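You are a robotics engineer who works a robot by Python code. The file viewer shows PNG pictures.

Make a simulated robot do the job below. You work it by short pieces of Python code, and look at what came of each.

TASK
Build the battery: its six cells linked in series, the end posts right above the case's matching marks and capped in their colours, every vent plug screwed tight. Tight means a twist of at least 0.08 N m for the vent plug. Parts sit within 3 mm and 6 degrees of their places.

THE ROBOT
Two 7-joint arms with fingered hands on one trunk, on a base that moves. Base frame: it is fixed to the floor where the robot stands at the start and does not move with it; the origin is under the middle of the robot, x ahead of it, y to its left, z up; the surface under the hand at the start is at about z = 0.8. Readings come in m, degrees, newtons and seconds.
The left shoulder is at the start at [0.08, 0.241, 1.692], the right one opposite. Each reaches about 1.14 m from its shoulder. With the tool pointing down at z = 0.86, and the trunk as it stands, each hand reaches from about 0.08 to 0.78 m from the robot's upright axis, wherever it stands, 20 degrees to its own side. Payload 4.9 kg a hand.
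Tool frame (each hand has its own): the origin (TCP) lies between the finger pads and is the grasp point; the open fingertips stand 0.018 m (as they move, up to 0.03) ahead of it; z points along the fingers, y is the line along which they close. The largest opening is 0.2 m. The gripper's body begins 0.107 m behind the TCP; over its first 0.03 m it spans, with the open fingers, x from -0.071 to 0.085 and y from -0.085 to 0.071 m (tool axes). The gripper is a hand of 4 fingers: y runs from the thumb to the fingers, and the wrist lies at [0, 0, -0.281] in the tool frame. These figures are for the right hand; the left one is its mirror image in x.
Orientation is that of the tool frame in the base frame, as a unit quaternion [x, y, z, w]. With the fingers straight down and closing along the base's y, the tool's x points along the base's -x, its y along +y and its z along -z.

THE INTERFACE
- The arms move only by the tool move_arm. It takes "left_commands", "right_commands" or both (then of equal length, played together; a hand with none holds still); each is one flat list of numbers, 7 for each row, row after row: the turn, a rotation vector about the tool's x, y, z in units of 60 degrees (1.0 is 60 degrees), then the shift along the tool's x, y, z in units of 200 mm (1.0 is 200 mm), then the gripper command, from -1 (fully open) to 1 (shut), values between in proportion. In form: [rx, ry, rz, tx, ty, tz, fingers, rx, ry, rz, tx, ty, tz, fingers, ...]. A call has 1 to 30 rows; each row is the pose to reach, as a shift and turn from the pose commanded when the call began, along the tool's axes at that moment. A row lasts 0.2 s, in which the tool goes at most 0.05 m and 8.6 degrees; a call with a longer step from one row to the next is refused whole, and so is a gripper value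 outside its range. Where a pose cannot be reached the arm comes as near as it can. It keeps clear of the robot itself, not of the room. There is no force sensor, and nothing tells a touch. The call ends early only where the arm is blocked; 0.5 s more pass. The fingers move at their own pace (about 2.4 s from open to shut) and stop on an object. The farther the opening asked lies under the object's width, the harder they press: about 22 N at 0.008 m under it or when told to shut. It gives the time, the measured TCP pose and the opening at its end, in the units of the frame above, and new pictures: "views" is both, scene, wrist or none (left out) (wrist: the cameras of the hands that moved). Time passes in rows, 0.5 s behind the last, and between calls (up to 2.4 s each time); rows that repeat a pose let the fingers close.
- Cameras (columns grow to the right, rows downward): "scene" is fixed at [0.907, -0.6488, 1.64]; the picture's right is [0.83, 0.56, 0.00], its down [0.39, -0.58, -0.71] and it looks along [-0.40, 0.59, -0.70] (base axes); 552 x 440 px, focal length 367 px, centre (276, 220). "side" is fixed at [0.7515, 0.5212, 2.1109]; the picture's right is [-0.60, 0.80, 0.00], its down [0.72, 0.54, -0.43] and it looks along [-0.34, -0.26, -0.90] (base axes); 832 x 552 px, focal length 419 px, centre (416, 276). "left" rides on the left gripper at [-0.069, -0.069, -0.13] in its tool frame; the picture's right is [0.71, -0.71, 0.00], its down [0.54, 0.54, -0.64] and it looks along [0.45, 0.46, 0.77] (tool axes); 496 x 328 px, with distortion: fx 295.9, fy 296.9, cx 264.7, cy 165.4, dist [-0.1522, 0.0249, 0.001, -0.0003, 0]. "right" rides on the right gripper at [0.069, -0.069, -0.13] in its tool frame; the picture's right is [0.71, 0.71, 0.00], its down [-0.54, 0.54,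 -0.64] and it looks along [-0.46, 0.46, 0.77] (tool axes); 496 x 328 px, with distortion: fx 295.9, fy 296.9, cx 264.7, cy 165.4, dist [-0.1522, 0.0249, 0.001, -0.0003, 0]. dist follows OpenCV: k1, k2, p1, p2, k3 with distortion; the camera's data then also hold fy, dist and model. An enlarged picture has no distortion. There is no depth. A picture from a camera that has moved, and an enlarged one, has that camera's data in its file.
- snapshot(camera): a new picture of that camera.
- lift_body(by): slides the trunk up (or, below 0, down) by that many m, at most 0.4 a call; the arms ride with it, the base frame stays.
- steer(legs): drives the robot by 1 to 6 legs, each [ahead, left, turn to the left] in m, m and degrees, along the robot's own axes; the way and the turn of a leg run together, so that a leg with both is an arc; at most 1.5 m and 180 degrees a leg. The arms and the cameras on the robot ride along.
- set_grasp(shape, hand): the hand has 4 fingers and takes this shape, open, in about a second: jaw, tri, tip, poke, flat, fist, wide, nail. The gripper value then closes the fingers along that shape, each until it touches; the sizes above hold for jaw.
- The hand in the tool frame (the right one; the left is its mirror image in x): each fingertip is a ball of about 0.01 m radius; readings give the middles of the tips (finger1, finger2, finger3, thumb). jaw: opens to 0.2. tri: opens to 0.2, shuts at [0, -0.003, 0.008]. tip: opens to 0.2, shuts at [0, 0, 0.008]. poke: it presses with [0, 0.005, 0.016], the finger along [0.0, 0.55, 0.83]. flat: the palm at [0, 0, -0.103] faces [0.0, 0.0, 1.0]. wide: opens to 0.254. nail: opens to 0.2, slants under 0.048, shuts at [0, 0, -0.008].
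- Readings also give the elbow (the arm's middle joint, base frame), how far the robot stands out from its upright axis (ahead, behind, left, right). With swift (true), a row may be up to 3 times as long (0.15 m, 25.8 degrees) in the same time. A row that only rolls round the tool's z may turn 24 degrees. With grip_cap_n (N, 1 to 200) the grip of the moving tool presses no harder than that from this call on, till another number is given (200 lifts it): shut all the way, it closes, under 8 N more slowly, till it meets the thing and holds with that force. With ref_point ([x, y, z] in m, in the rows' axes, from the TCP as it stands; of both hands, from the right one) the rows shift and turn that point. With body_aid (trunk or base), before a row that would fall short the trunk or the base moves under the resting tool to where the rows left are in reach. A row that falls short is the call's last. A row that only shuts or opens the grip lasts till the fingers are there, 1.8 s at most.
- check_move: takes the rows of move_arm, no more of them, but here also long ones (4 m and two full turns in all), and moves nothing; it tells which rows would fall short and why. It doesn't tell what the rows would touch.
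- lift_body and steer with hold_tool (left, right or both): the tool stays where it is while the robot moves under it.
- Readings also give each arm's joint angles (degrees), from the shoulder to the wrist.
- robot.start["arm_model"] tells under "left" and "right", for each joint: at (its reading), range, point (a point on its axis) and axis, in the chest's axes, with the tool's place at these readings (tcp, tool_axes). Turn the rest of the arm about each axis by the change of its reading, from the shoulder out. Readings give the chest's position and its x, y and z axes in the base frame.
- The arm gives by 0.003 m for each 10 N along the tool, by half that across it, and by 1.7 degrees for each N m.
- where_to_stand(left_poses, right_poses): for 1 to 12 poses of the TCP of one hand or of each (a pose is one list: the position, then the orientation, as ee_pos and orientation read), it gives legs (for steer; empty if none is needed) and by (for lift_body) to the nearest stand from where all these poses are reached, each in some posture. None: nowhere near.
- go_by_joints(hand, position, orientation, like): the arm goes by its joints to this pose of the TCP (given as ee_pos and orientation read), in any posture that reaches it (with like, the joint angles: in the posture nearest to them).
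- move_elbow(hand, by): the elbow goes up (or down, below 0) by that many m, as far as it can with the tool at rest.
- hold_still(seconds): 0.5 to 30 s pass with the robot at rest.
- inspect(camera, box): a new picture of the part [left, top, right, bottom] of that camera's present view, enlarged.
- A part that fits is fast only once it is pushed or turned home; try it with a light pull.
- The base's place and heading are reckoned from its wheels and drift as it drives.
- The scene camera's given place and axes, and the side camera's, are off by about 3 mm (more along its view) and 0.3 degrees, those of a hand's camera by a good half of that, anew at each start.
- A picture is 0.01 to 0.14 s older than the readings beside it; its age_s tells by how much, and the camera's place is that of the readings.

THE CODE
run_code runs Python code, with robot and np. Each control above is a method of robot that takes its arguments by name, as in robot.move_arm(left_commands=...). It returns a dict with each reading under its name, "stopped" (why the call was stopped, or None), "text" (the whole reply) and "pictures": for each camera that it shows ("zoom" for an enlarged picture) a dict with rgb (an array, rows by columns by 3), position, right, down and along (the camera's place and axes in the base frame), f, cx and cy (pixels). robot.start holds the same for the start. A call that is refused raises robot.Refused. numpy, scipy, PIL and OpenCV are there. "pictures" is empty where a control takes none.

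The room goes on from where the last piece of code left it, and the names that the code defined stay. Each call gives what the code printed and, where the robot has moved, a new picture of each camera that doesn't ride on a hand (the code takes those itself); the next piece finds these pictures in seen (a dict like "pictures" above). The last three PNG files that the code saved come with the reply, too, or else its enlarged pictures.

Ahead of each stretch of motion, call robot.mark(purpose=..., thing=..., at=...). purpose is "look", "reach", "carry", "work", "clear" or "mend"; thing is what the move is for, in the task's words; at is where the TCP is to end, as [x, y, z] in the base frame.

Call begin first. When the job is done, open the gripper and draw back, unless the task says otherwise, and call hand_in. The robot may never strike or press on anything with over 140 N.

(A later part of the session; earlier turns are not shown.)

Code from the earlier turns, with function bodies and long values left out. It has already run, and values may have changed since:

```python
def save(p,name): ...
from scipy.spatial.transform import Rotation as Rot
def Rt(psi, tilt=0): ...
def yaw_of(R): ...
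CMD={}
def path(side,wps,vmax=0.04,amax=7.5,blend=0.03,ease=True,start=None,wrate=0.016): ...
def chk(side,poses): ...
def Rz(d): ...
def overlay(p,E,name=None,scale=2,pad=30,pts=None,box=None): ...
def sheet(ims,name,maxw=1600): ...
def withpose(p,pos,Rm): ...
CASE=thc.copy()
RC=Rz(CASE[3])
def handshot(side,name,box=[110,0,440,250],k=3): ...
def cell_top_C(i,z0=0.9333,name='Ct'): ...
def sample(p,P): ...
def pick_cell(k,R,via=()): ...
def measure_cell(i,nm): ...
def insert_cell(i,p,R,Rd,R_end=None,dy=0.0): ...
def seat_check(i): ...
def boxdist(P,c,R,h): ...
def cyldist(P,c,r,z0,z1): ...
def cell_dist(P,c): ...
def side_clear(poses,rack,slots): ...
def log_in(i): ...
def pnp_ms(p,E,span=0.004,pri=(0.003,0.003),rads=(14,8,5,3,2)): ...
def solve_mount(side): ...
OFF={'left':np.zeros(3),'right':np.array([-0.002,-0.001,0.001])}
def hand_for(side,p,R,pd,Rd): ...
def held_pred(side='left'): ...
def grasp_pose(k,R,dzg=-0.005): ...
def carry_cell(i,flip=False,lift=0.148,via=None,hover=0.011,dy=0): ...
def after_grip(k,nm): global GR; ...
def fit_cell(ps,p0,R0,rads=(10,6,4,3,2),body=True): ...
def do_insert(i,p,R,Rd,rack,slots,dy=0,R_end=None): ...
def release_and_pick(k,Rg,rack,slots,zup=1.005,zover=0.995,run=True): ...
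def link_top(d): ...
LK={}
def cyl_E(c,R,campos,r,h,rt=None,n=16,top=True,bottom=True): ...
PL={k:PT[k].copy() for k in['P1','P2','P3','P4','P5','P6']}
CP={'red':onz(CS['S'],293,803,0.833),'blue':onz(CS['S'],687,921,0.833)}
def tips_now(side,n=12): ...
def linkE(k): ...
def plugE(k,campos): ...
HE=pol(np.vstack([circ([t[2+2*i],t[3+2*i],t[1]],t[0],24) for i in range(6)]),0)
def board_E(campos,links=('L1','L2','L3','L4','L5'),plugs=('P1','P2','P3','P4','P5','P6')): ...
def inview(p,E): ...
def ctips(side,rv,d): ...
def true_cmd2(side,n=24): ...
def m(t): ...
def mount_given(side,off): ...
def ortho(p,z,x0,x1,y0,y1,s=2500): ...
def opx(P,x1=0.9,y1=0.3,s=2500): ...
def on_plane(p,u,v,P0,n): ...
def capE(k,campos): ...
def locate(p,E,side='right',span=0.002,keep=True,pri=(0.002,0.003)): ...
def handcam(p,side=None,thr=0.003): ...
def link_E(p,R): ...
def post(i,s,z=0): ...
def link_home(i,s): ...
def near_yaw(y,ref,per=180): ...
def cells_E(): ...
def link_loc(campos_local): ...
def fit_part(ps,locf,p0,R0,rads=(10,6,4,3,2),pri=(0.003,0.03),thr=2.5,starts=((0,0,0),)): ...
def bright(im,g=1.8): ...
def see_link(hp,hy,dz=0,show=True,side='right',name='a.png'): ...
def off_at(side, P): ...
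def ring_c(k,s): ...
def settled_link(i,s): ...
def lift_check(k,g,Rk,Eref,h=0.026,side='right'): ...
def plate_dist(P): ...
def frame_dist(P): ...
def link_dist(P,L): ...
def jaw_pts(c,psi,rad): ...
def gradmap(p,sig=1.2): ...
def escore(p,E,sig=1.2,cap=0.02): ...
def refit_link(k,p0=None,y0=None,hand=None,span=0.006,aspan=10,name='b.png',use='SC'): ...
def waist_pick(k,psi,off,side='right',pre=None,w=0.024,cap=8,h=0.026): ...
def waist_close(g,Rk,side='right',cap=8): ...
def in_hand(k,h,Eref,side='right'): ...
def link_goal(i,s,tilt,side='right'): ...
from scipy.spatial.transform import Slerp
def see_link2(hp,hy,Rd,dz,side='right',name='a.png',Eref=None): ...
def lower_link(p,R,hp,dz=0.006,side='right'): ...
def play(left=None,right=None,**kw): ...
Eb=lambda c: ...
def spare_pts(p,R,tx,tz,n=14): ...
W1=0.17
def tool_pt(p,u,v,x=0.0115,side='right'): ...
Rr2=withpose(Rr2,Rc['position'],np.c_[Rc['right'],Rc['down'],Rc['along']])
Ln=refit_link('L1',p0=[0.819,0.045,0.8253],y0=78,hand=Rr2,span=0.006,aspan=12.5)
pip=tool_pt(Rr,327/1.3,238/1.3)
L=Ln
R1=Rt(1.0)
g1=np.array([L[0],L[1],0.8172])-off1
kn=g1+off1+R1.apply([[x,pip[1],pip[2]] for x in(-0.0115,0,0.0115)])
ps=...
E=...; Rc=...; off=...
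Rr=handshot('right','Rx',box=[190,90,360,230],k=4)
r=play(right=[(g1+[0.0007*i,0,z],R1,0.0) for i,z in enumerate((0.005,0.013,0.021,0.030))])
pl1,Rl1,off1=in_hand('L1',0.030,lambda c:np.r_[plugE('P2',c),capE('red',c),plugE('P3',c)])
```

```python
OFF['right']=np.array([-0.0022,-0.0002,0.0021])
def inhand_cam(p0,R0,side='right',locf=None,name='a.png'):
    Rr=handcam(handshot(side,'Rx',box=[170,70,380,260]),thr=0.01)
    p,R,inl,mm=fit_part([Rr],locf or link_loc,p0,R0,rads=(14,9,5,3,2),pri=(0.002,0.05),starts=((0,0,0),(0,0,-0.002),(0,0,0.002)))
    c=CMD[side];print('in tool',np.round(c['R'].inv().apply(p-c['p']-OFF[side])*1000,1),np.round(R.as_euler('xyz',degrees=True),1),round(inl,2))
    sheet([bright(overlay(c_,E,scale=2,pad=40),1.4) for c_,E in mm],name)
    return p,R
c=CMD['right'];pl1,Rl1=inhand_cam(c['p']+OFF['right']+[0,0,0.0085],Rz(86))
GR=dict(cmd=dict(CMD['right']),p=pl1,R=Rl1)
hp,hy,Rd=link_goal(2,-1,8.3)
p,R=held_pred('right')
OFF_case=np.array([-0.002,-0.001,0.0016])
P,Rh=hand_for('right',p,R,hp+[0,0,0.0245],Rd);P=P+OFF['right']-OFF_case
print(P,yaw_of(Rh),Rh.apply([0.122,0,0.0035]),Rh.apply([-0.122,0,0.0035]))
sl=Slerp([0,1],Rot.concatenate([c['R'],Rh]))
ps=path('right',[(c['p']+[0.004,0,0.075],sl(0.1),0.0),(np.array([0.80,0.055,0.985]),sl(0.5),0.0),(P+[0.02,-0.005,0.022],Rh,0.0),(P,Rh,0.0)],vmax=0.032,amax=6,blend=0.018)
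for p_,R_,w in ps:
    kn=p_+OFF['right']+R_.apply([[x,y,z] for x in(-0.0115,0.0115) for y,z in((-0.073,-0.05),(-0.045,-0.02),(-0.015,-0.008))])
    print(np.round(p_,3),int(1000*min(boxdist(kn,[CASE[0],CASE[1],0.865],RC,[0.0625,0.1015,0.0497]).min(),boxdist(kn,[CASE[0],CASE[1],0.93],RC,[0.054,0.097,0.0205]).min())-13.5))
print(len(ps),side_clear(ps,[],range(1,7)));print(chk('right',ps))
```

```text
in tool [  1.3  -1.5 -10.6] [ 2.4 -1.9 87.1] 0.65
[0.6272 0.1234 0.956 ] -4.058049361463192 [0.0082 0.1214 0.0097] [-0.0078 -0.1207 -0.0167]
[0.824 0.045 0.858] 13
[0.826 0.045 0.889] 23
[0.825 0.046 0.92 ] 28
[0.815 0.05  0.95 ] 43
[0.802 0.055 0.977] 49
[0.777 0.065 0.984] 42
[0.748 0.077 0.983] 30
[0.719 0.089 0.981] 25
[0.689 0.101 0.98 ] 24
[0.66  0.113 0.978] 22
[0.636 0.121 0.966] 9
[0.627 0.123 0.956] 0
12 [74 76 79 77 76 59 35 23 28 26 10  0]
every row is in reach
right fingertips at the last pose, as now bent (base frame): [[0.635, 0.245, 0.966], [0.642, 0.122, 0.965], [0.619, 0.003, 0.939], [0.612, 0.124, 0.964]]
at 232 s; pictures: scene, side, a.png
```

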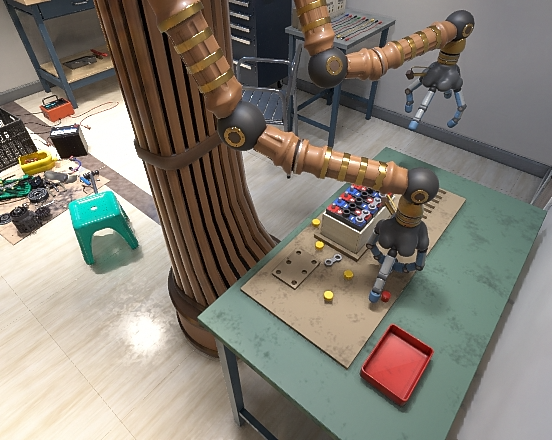

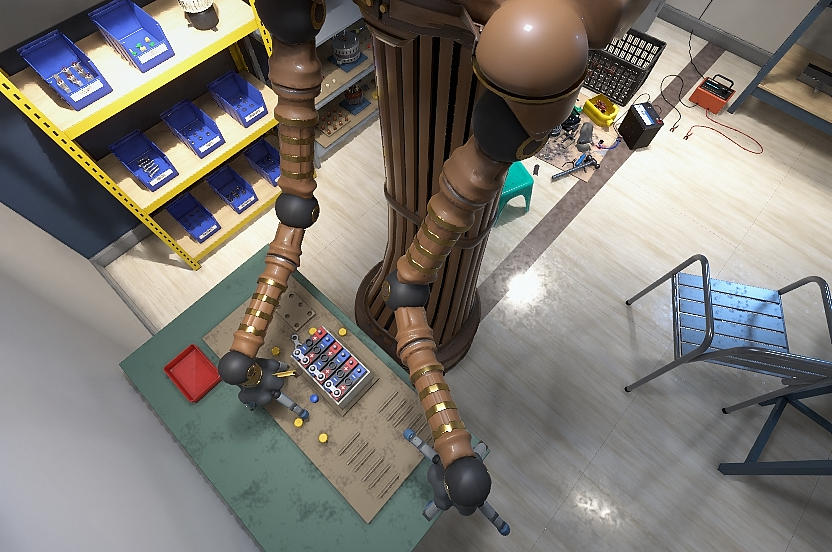

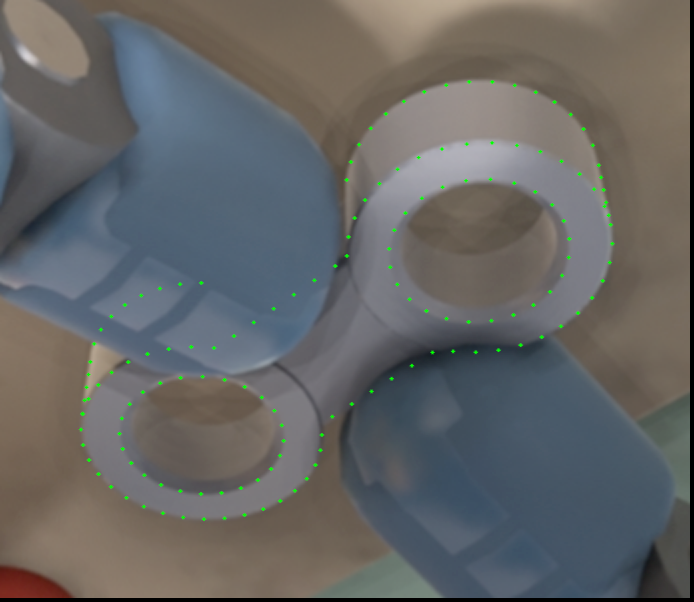

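```python
pl1=c['p']+OFF['right']+c['R'].apply([0,-0.0002,-0.0084]);Rl1=Rz(86.6)
GR=dict(cmd=dict(CMD['right']),p=pl1,R=Rl1)
p,R=held_pred('right')
P,Rh=hand_for('right',p,R,hp+[0,0,0.0245],Rd);P=P+OFF['right']-OFF_case
print(P,yaw_of(Rh),Rh.apply([0.122,0,0.0035]))
sl=Slerp([0,1],Rot.concatenate([c['R'],Rh]))
ps=path('right',[(c['p']+[0.004,0,0.075],sl(0.1),0.0),(np.array([0.80,0.055,0.985]),sl(0.5),0.0),(P+[0.015,-0.004,0.022],Rh,0.0),(P,Rh,0.0)],vmax=0.03,amax=6,blend=0.018)
robot.mark(purpose='carry',thing='link',at=P.tolist())
r=play(right=ps);print(r['right_fingertips'])
OFF['right']=OFF_case
p,R,off=see_link2(hp,hy,Rd,0.0245)
```

```text
[0.6256 0.1248 0.9583] -3.2472399355163564 [0.0068 0.121  0.0141]
t=234.6 right rows=13 pos=[0.6255 0.1243 0.957 ] err_mm=[-0.1 -0.5 -1.3] rot_err=[ 0.    0.16 -0.18] w=0.0099 j=[-20.7, -2.7, -10.3, 107.5, 6.2, -99.6, 35.6]
[[0.1216, 0.0003, 0.0032], [0.0002, 0.0144, -0.0084], [-0.1211, -0.0003, 0.0042], [-0.0003, -0.0155, -0.0086]]
locate: d [-0.4  0.5 -0.8] [-0.21 -0.1  -0.07] inl 0.47 tcp-cmd [-2.4 -0.5  0.8]
link vs home (u,v,z) [-0.   0.1 23.4] [ 0.8 -8.5 -0.3] [0.52 0.61 0.26]
at 235 s; pictures: scene, side, a.png, b.png
```

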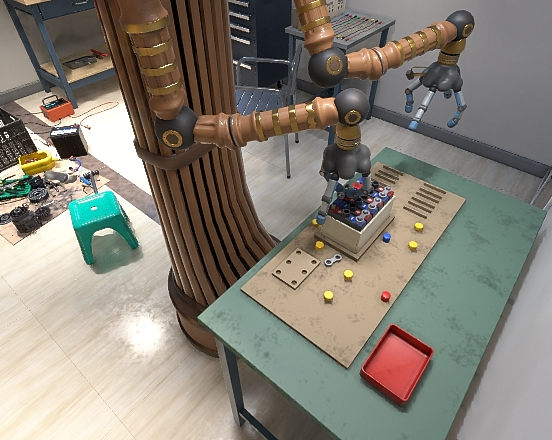

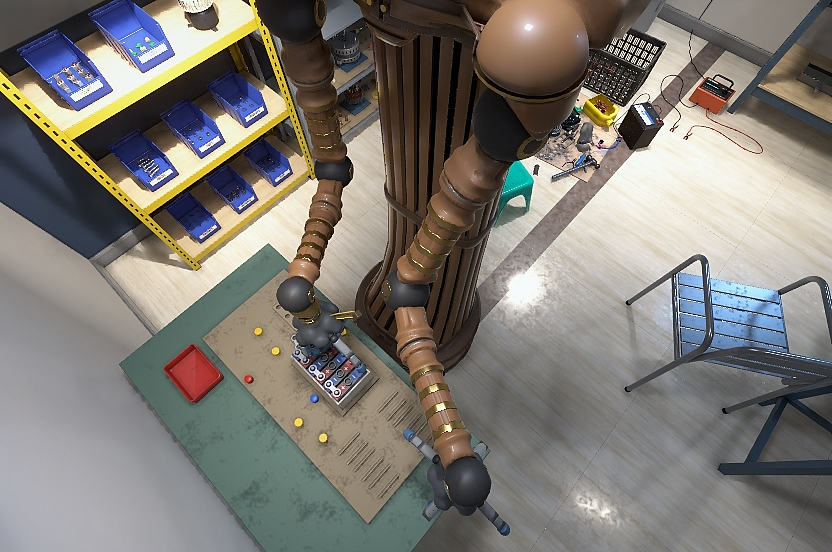

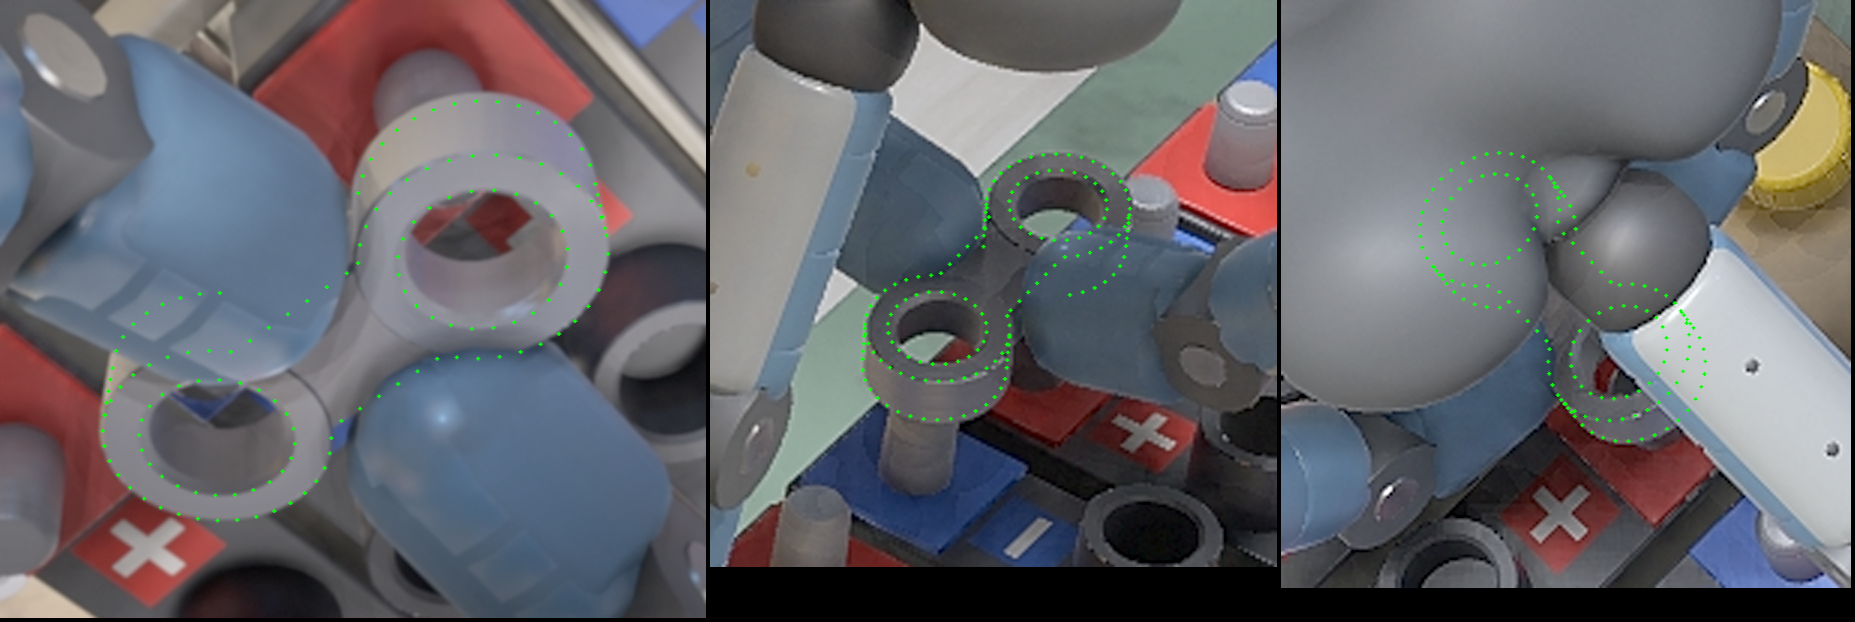

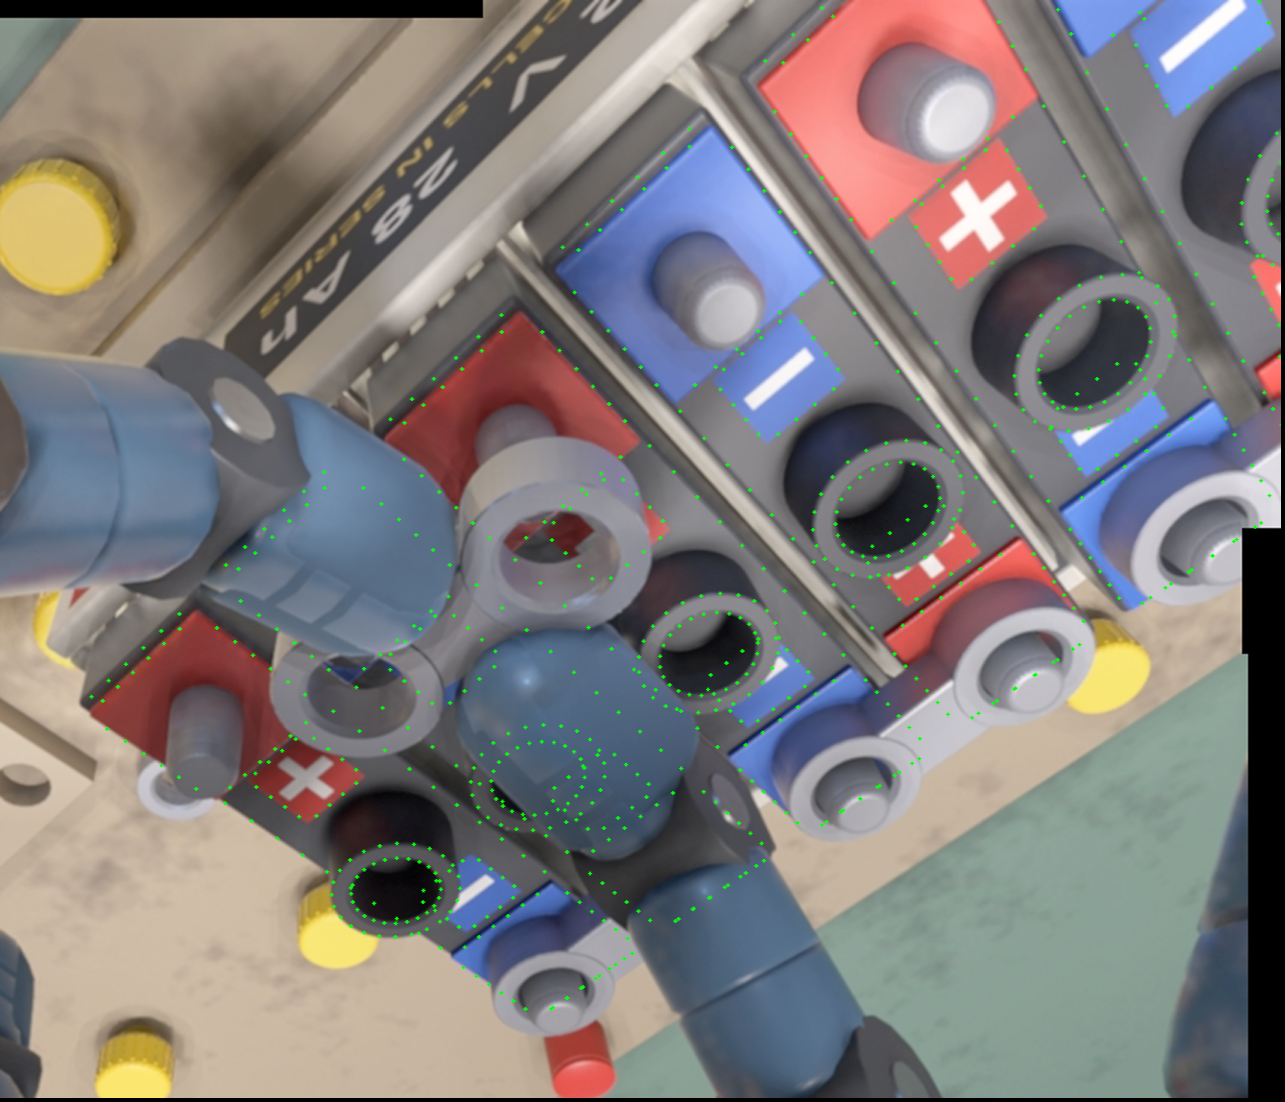

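```python
lower_link(p,R,hp,dz=0.0098)
p,R,off=see_link2(hp,hy,R,0.0098)
```

```text
t=236.2 right rows=6 pos=[0.6255 0.1264 0.9443] err_mm=[-0.1  2.5 -0.4] rot_err=[ 0.    0.16 -0.18] w=0.0 j=[-20.6, -2.9, -10.3, 105.8, 6.2, -97.9, 35.3]
[[0.1301, -0.0003, -0.0003], [0.0002, 0.0088, -0.0073], [-0.131, -0.0003, -0.0031], [0.001, -0.0074, -0.0077]]
locate: d [ 0.8 -1.7 -0.1] [-0.15  0.06 -0.07] inl 0.47 tcp-cmd [-1.2 -0.2  1.5]
link vs home (u,v,z) [ 1.5 -1.3  2.4] [-0.8 -3.2 -3.4] [0.36 0.36 0.2 ]
at 236 s; pictures: scene, side, a.png, b.png
```

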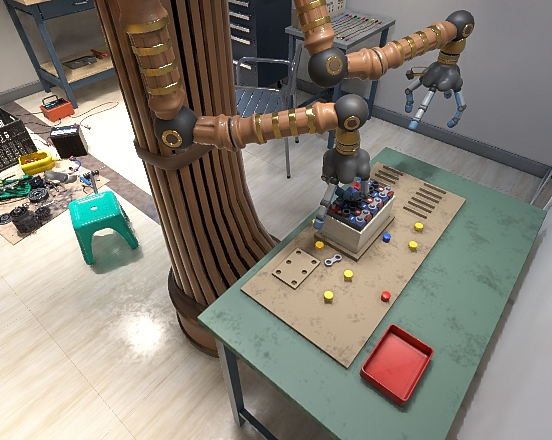

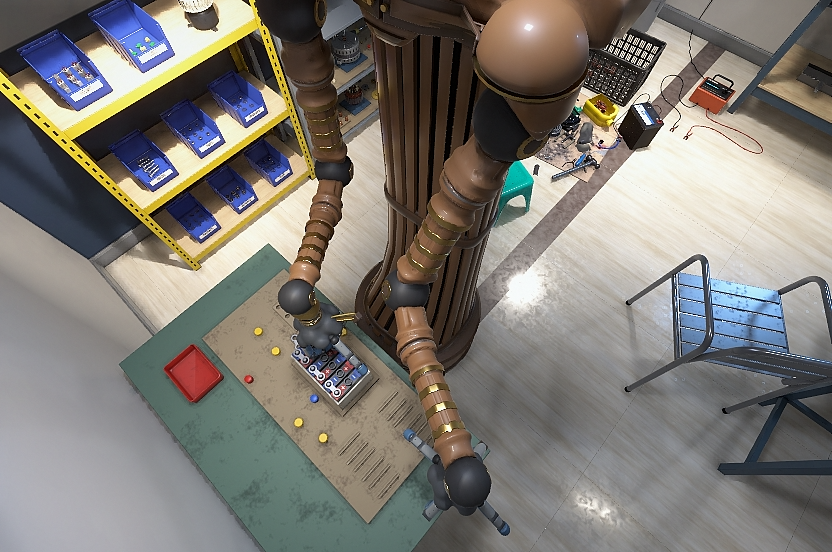

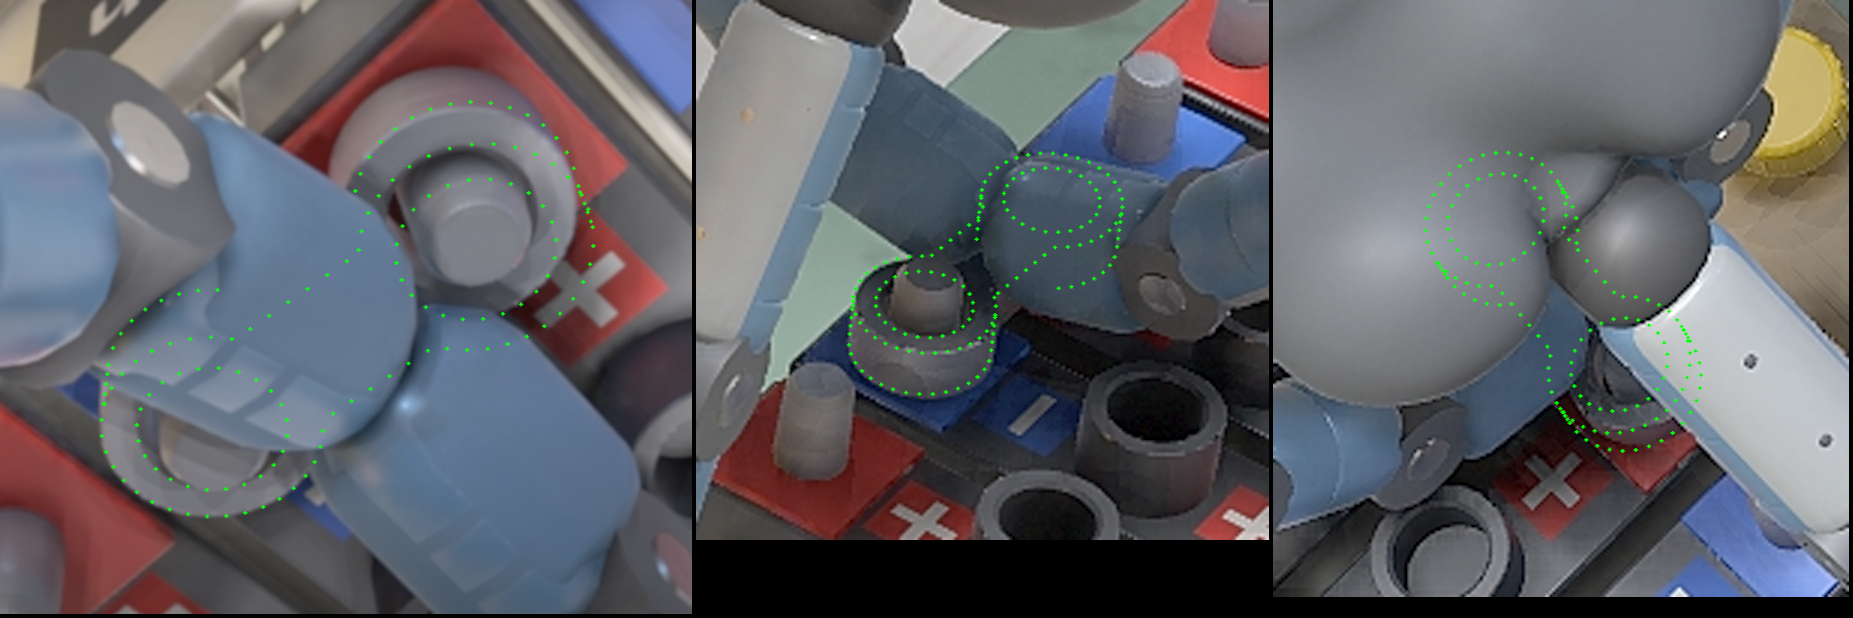

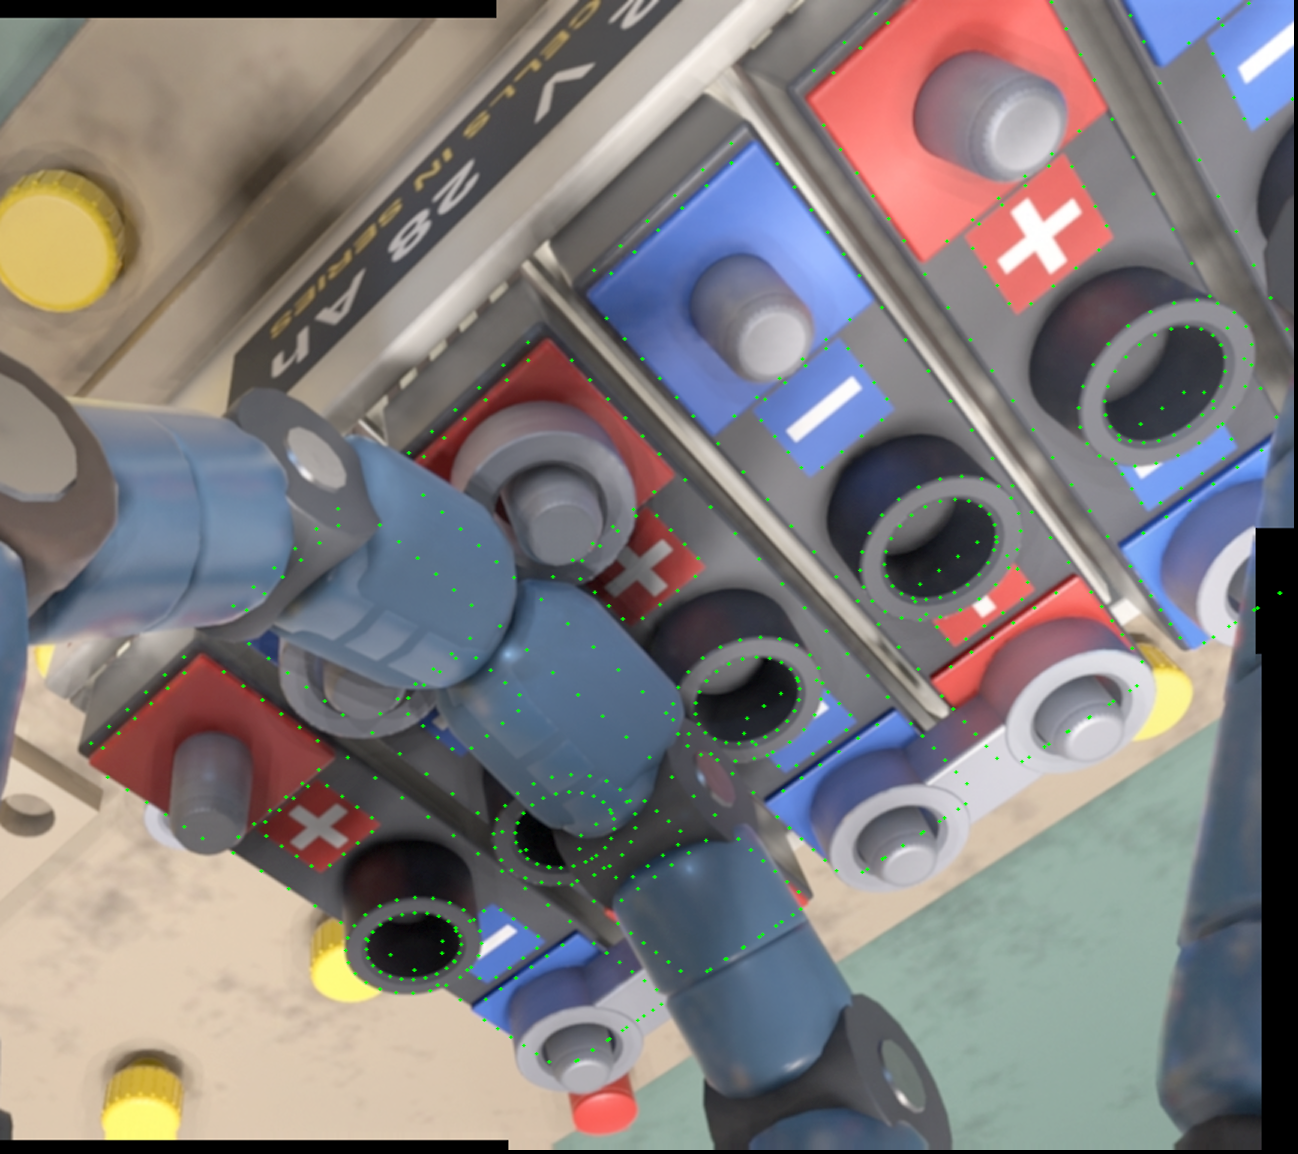

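```python
def toC(p): return RC.inv().apply(np.array([p[0]-CASE[0],p[1]-CASE[1],0]))[:2]
def frC(q,z=0): return np.array([CASE[0],CASE[1],z])+RC.apply([q[0],q[1],0])
def rot2(a): a=np.radians(a);return np.array([[np.cos(a),-np.sin(a)],[np.sin(a),np.cos(a)]])
def push_sim(x0,pathC,psis,c=0.018,mu=0.8,rp=0.009):
    x=np.array(x0,float);tr=[x.copy()]
    P=[];A=[]
    for a,b,pa,pb in zip(pathC[:-1],pathC[1:],psis[:-1],psis[1:]):
        n=max(1,int(np.linalg.norm(b-a)/0.0001));P+=[a+(b-a)*t for t in np.arange(n)/n];A+=[pa+(pb-pa)*t for t in np.arange(n)/n]
    M=np.diag([1,1,1/c**2])
    for i in range(1,len(P)):
        Rm=rot2(x[2]);q=Rm.T@(P[i]-x[:2]);cs=[]
        for s in(-1,1):
            d=q-[s*0.01645,0];g=np.linalg.norm(d)-0.0112-rp
            if g<0:cs.append((g,-Rm@d/np.linalg.norm(d)))
        if abs(q[0])<0.009:
            g=abs(q[1])-0.0066-rp
            if g<0:cs.append((g,-Rm@np.array([0,np.sign(q[1])])))
        if not cs:continue
        J=[];rhs=[]
        for g,n in cs:
            t=np.array([-n[1],n[0]]);cp=P[i]+n*rp;r_=cp-x[:2]
            vt=(P[i]-P[i-1])@t+np.radians(A[i]-A[i-1])*rp
            J+=[[n[0],n[1],r_[0]*n[1]-r_[1]*n[0]],[t[0],t[1],r_[0]*t[1]-r_[1]*t[0]]];rhs+=[-g,vt]
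        J=np.array(J);W=J@M@J.T;f=np.zeros(len(rhs))
        for it in range(40):
            for k in range(0,len(f),2):
                f[k]=max(0,f[k]+(rhs[k]-W[k]@f)/W[k,k]);f[k+1]=np.clip(f[k+1]+(rhs[k+1]-W[k+1]@f)/W[k+1,k+1],-mu*f[k],mu*f[k])
        v=M@J.T@f;x+=[v[0],v[1],np.degrees(v[2])];tr.append(x.copy())
    return np.array(tr)
LK['L3']=refit_link('L3',span=0.003,aspan=5)
x0=np.r_[toC(LK['L3']),LK['L3'][3]+5.98];print(x0,{k:np.round(toC(v),4) for k,v in {**PL,**CP}.items()})
F=x0[:2]-rot2(x0[2])@[0.01645,0]
def stroke(thend,al=0.0329,endv=-0.19,du=0):
    th=np.r_[x0[2]+8,np.linspace(x0[2],thend,9)]
    pts=[F+rot2(t)@[al,0.0202] for t in th]
    psis=list(np.linspace(-59,-90,len(pts)))
    return pts,psis
for thend in(10,0):
  for al in(0.0329,0.028):
    pts,psis=stroke(thend,al)
    print(thend,al,np.round(pts[-1],4),[np.round(push_sim(x0,pts,psis,c,mu)[-1],4).tolist() for c in(0.015,0.021) for mu in(0.3,1.0)])
```

```text
L3 at [ 0.6743 -0.007  66.2415] moved [ 0.2 -0.2] -0.0 inl 0.74
[ 0.0221 -0.1567 72.2215] {'P1': array([ 0.0814, -0.27  ]), 'P2': array([ 0.0846, -0.1789]), 'P3': array([0.174 , 0.0344]), 'P4': array([0.1537, 0.1181]), 'P5': array([-0.0992, -0.0718]), 'P6': array([-0.0368, -0.1423]), 'red': array([ 0.196 , -0.1737]), 'blue': array([0.099 , 0.0159])}
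10 0.0329 [ 0.046  -0.1467] [[0.0357, -0.1653, -1.9335], [0.036, -0.1651, -2.4036], [0.0406, -0.1695, 19.3349], [0.0407, -0.1694, 19.2448]]
10 0.028 [ 0.0412 -0.1476] [[0.0366, -0.1652, 4.8698], [0.0366, -0.1652, 4.8698], [0.0415, -0.1682, 26.4613], [0.0414, -0.1684, 26.5429]]
0 0.0329 [ 0.05   -0.1521] [[0.0373, -0.1679, -14.5645], [0.0381, -0.1675, -15.5213], [0.0425, -0.1734, 10.6916], [0.0426, -0.1732, 10.551]]
0 0.028 [ 0.0451 -0.1521] [[0.0387, -0.1677, -6.8351], [0.0387, -0.1677, -6.8351], [0.0441, -0.1714, 19.021], [0.0436, -0.172, 19.2865]]
at 236 s; pictures: b.png
```

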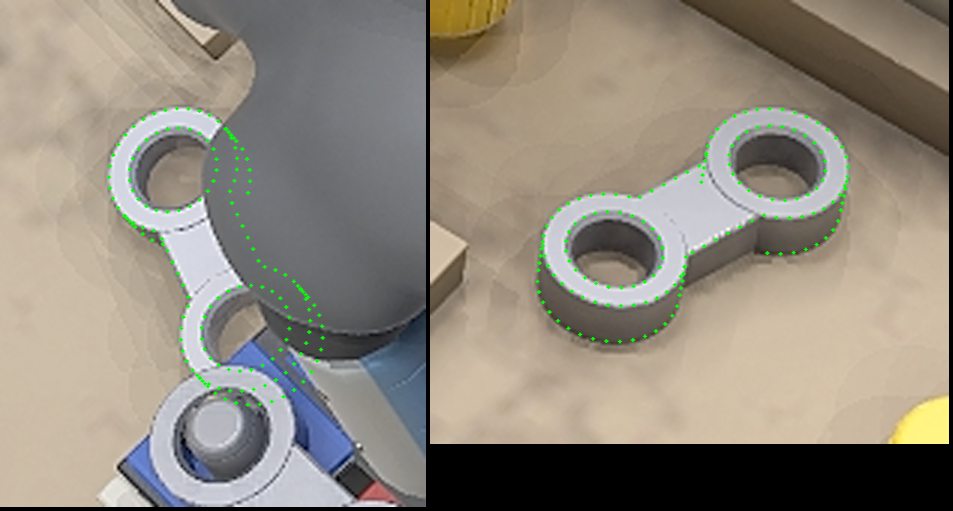

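```python
pts,psis=stroke(6,0.032)
off3=np.array([-0.0018,-0.0006,0.0019]);THUMB=np.array([0,-0.0943,0.0087])
def pusher(q,psiC,h=0.0,tilt=2.5,tip=THUMB,off=None):
    R_=Rt(psiC-5.98,tilt);return frC(q,0.8163+0.0112+h)-R_.apply(tip)-(off3 if off is None else off),R_,W1
c=CMD['right'];A,RA,_=pusher(pts[0],psis[0])
st=dict(p=c['p']+[0,0,0.006],R=c['R'],w=0.01)
ps=[(st['p'],st['R'],0.01)]+path('right',[(c['p']+[0,-0.003,0.052],c['R'],0.035),(A+[-0.012,0.025,0.165],RA,0.155),(A+[0,0,0.125],RA,W1),(A+[0,0,0.04],RA,W1)],blend=0.018,start=st,wrate=0.015,vmax=0.032)
for p_,R_,w in ps:print(np.round(p_,3),round(w,3),round(yaw_of(R_)),np.round(toC(p_+R_.apply([0,-w/2-0.01,0])),3),np.round(toC(p_+R_.apply([0.069,-0.069,-0.13])),3))
print(chk('right',ps+[pusher(q,a) for q,a in zip(pts,psis)]))
```

```text
[0.626 0.124 0.951] 0.01 -3 [-0.055 -0.032] [-0.112  0.015]
[0.626 0.123 0.962] 0.016 -3 [-0.058 -0.033] [-0.112  0.014]
[0.626 0.121 0.987] 0.03 -3 [-0.065 -0.036] [-0.112  0.012]
[0.63  0.108 0.997] 0.044 -8 [-0.066 -0.046] [-0.101  0.006]
[0.637 0.089 0.997] 0.058 -15 [-0.063 -0.059] [-0.084 -0.003]
[0.644 0.07  0.997] 0.072 -22 [-0.06  -0.071] [-0.066 -0.013]
[0.651 0.051 0.998] 0.086 -29 [-0.055 -0.081] [-0.047 -0.024]
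[0.658 0.032 0.998] 0.099 -36 [-0.049 -0.09 ] [-0.028 -0.037]
[0.665 0.012 0.998] 0.113 -43 [-0.042 -0.098] [-0.007 -0.051]
[ 0.672 -0.007  0.999] 0.127 -51 [-0.032 -0.105] [ 0.014 -0.066]
[ 0.679 -0.026  0.999] 0.141 -58 [-0.021 -0.112] [ 0.035 -0.083]
[ 0.686 -0.045  0.996] 0.154 -64 [-0.008 -0.119] [ 0.055 -0.101]
[ 0.694 -0.061  0.975] 0.164 -65 [-0.   -0.13] [ 0.066 -0.117]
[ 0.698 -0.071  0.947] 0.17 -65 [ 0.004 -0.136] [ 0.071 -0.126]
[ 0.698 -0.071  0.917] 0.17 -65 [ 0.004 -0.136] [ 0.071 -0.126]
[ 0.698 -0.071  0.887] 0.17 -65 [ 0.004 -0.136] [ 0.071 -0.126]
[ 0.698 -0.071  0.874] 0.17 -65 [ 0.004 -0.136] [ 0.071 -0.126]
every row is in reach
right fingertips at the last pose, as now bent (base frame): [[0.82, -0.108, 0.84], [0.69, -0.104, 0.843], [0.561, -0.081, 0.832], [0.691, -0.088, 0.843]]
at 236 s; pictures: scene, side
```

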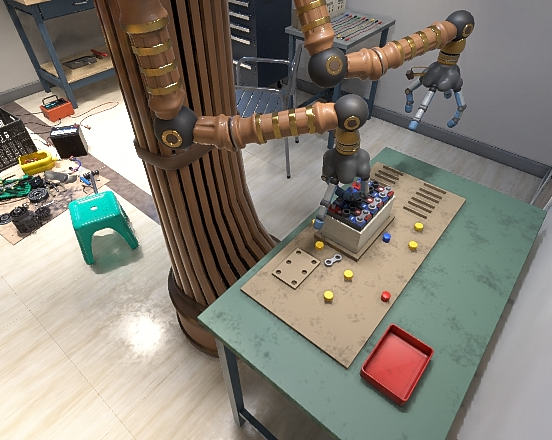

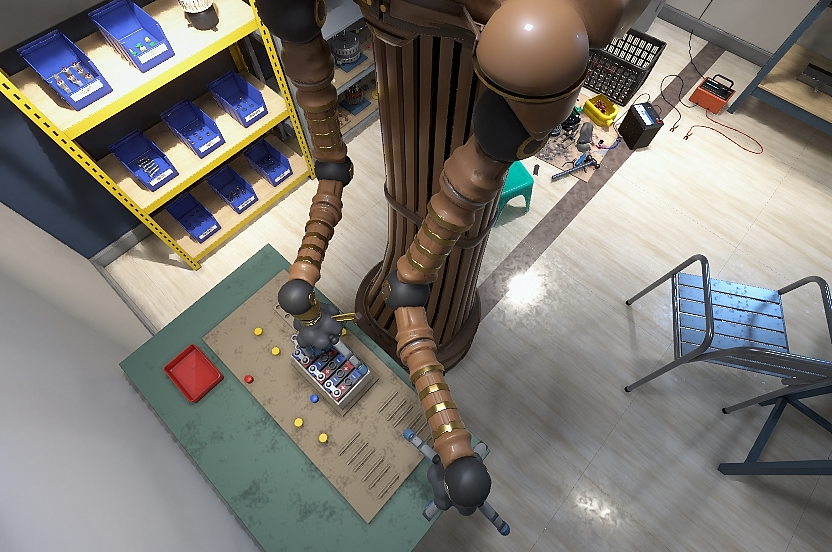

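```python
robot.mark(purpose='reach',thing='link',at=A.tolist())
r=play(right=ps);print(r['right_fingertips'])
print(np.round(tips_now('right')*1000,1))
Rr=handcam(handshot('right','Rx',box=[0,0,496,328],k=2))
Rc,off,E=locate(Rr,np.r_[linkE('L3'),HE,plugE('P2',Rr['position']),plugE('P1',Rr['position'])],keep=False)
sheet([bright(overlay(Rc,E,scale=1.3,pad=900),1.2)],'a.png')
settled_link(2,-1)
```

```text
t=240.1 right rows=17 pos=[ 0.697  -0.0704  0.8738] err_mm=[-1.3  0.4 -0.5] rot_err=[-0.22  0.1  -0.18] w=0.1566 j=[-8.3, -2.3, -0.4, 95.9, 0.4, -91.1, 73.6]
[[0.1451, -0.0009, -0.0118], [-0.0004, 0.0922, 0.0078], [-0.1452, -0.0002, -0.0139], [0.0, -0.0925, 0.0083]]
[[ 144.9   -0.2  -12.3]
 [  -0.2   93.7    7.7]
 [-145.2   -0.2  -13.3]
 [  -0.1  -95.2    7.7]]
locate: d [ 0.7  1.  -0.7] [-0.24  0.43 -0.11] inl 0.96 tcp-cmd [-1.3  0.   0.9]
link 2 vs home [ 0.2 -0.9  1.3] [0.4 0.3 1.2] 0.55
at 240 s; pictures: scene, side, a.png, b.png
```

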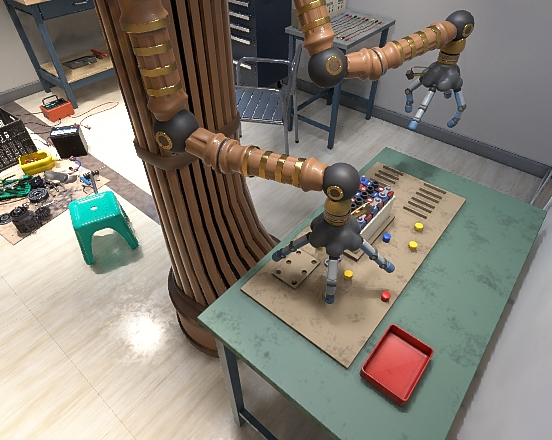

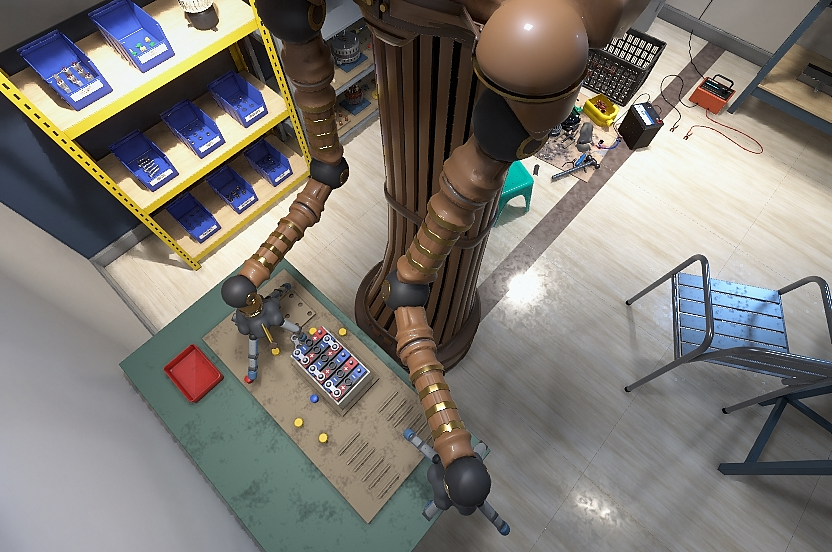

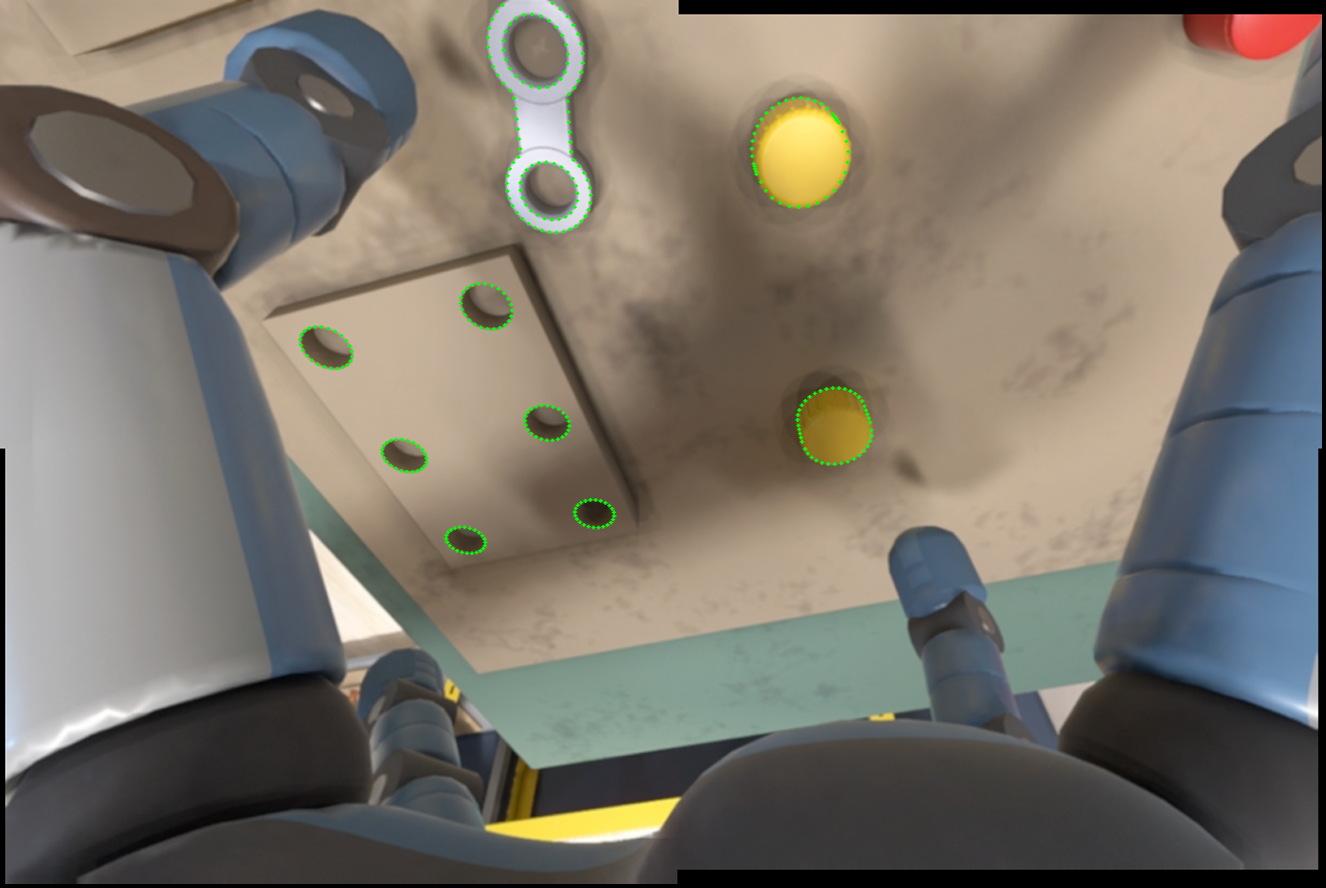

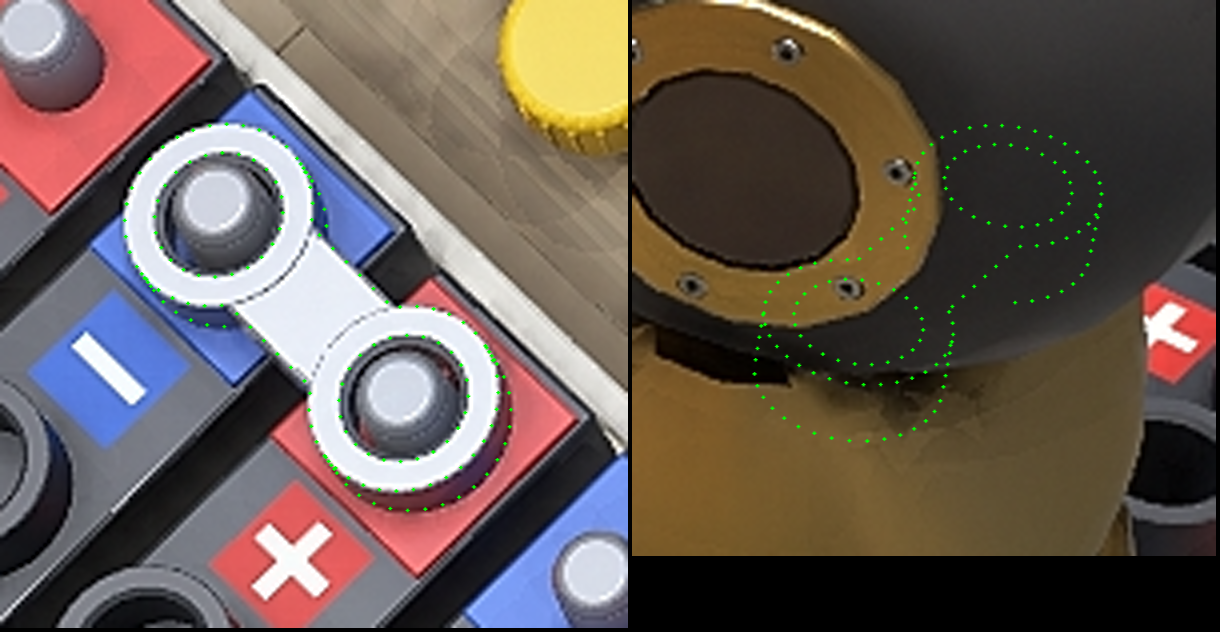

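```python
off3=np.array([-0.0014,-0.0001,0.0012]);THUMB=np.array([0,-0.095,0.008])
pz=lambda q,a,h=0:pusher(q,a,h,tip=THUMB)
seq=[pz(pts[0],psis[0],h) for h in(0.030,0.020,0.011,0.004,0.0005)]+[pz(q,a) for q,a in zip(pts[1:],psis[1:])]
robot.mark(purpose='work',thing='link',at=seq[-1][0].tolist())
r=play(right=seq);print(r['right_fingertips'])
Rr=handcam(handshot('right','Rx',box=[0,0,496,328],k=2))
Rc,off,E=locate(Rr,np.r_[HE,plugE('P2',Rr['position']),plugE('P1',Rr['position'])],keep=False)
sheet([bright(overlay(Rc,E,scale=1.3,pad=900),1.2)],'a.png')
Ln=refit_link('L3',p0=frC([0.039,-0.168],0.8253),y0=-2,hand=Rc,span=0.007,aspan=20);print(toC(Ln),Ln[3]+5.98,pts[-1])
```

```text
t=243.4 right rows=14 pos=[ 0.6907 -0.0954  0.8336] err_mm=[-0.1  0.8 -0.7] rot_err=[-0.09  0.09  0.01] w=0.1696 j=[-6.4, -3.2, 0.2, 91.3, -0.5, -85.6, 102.1]
[[0.1451, -0.0009, -0.0118], [0.0003, 0.0947, 0.0081], [-0.1452, -0.0002, -0.0139], [-0.0004, -0.0946, 0.0082]]
locate: d [0.  1.8 0.4] [-0.05  0.26  0.06] inl 0.87 tcp-cmd [-2.   0.8  2. ]
L3 at [ 0.6912 -0.0213 10.2444] moved [ 16.9 -14.4] -56.0 inl 0.52
[ 0.0404 -0.1692] 16.224384391448496 [ 0.0468 -0.1489]
at 243 s; pictures: scene, side, a.png, b.png
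```

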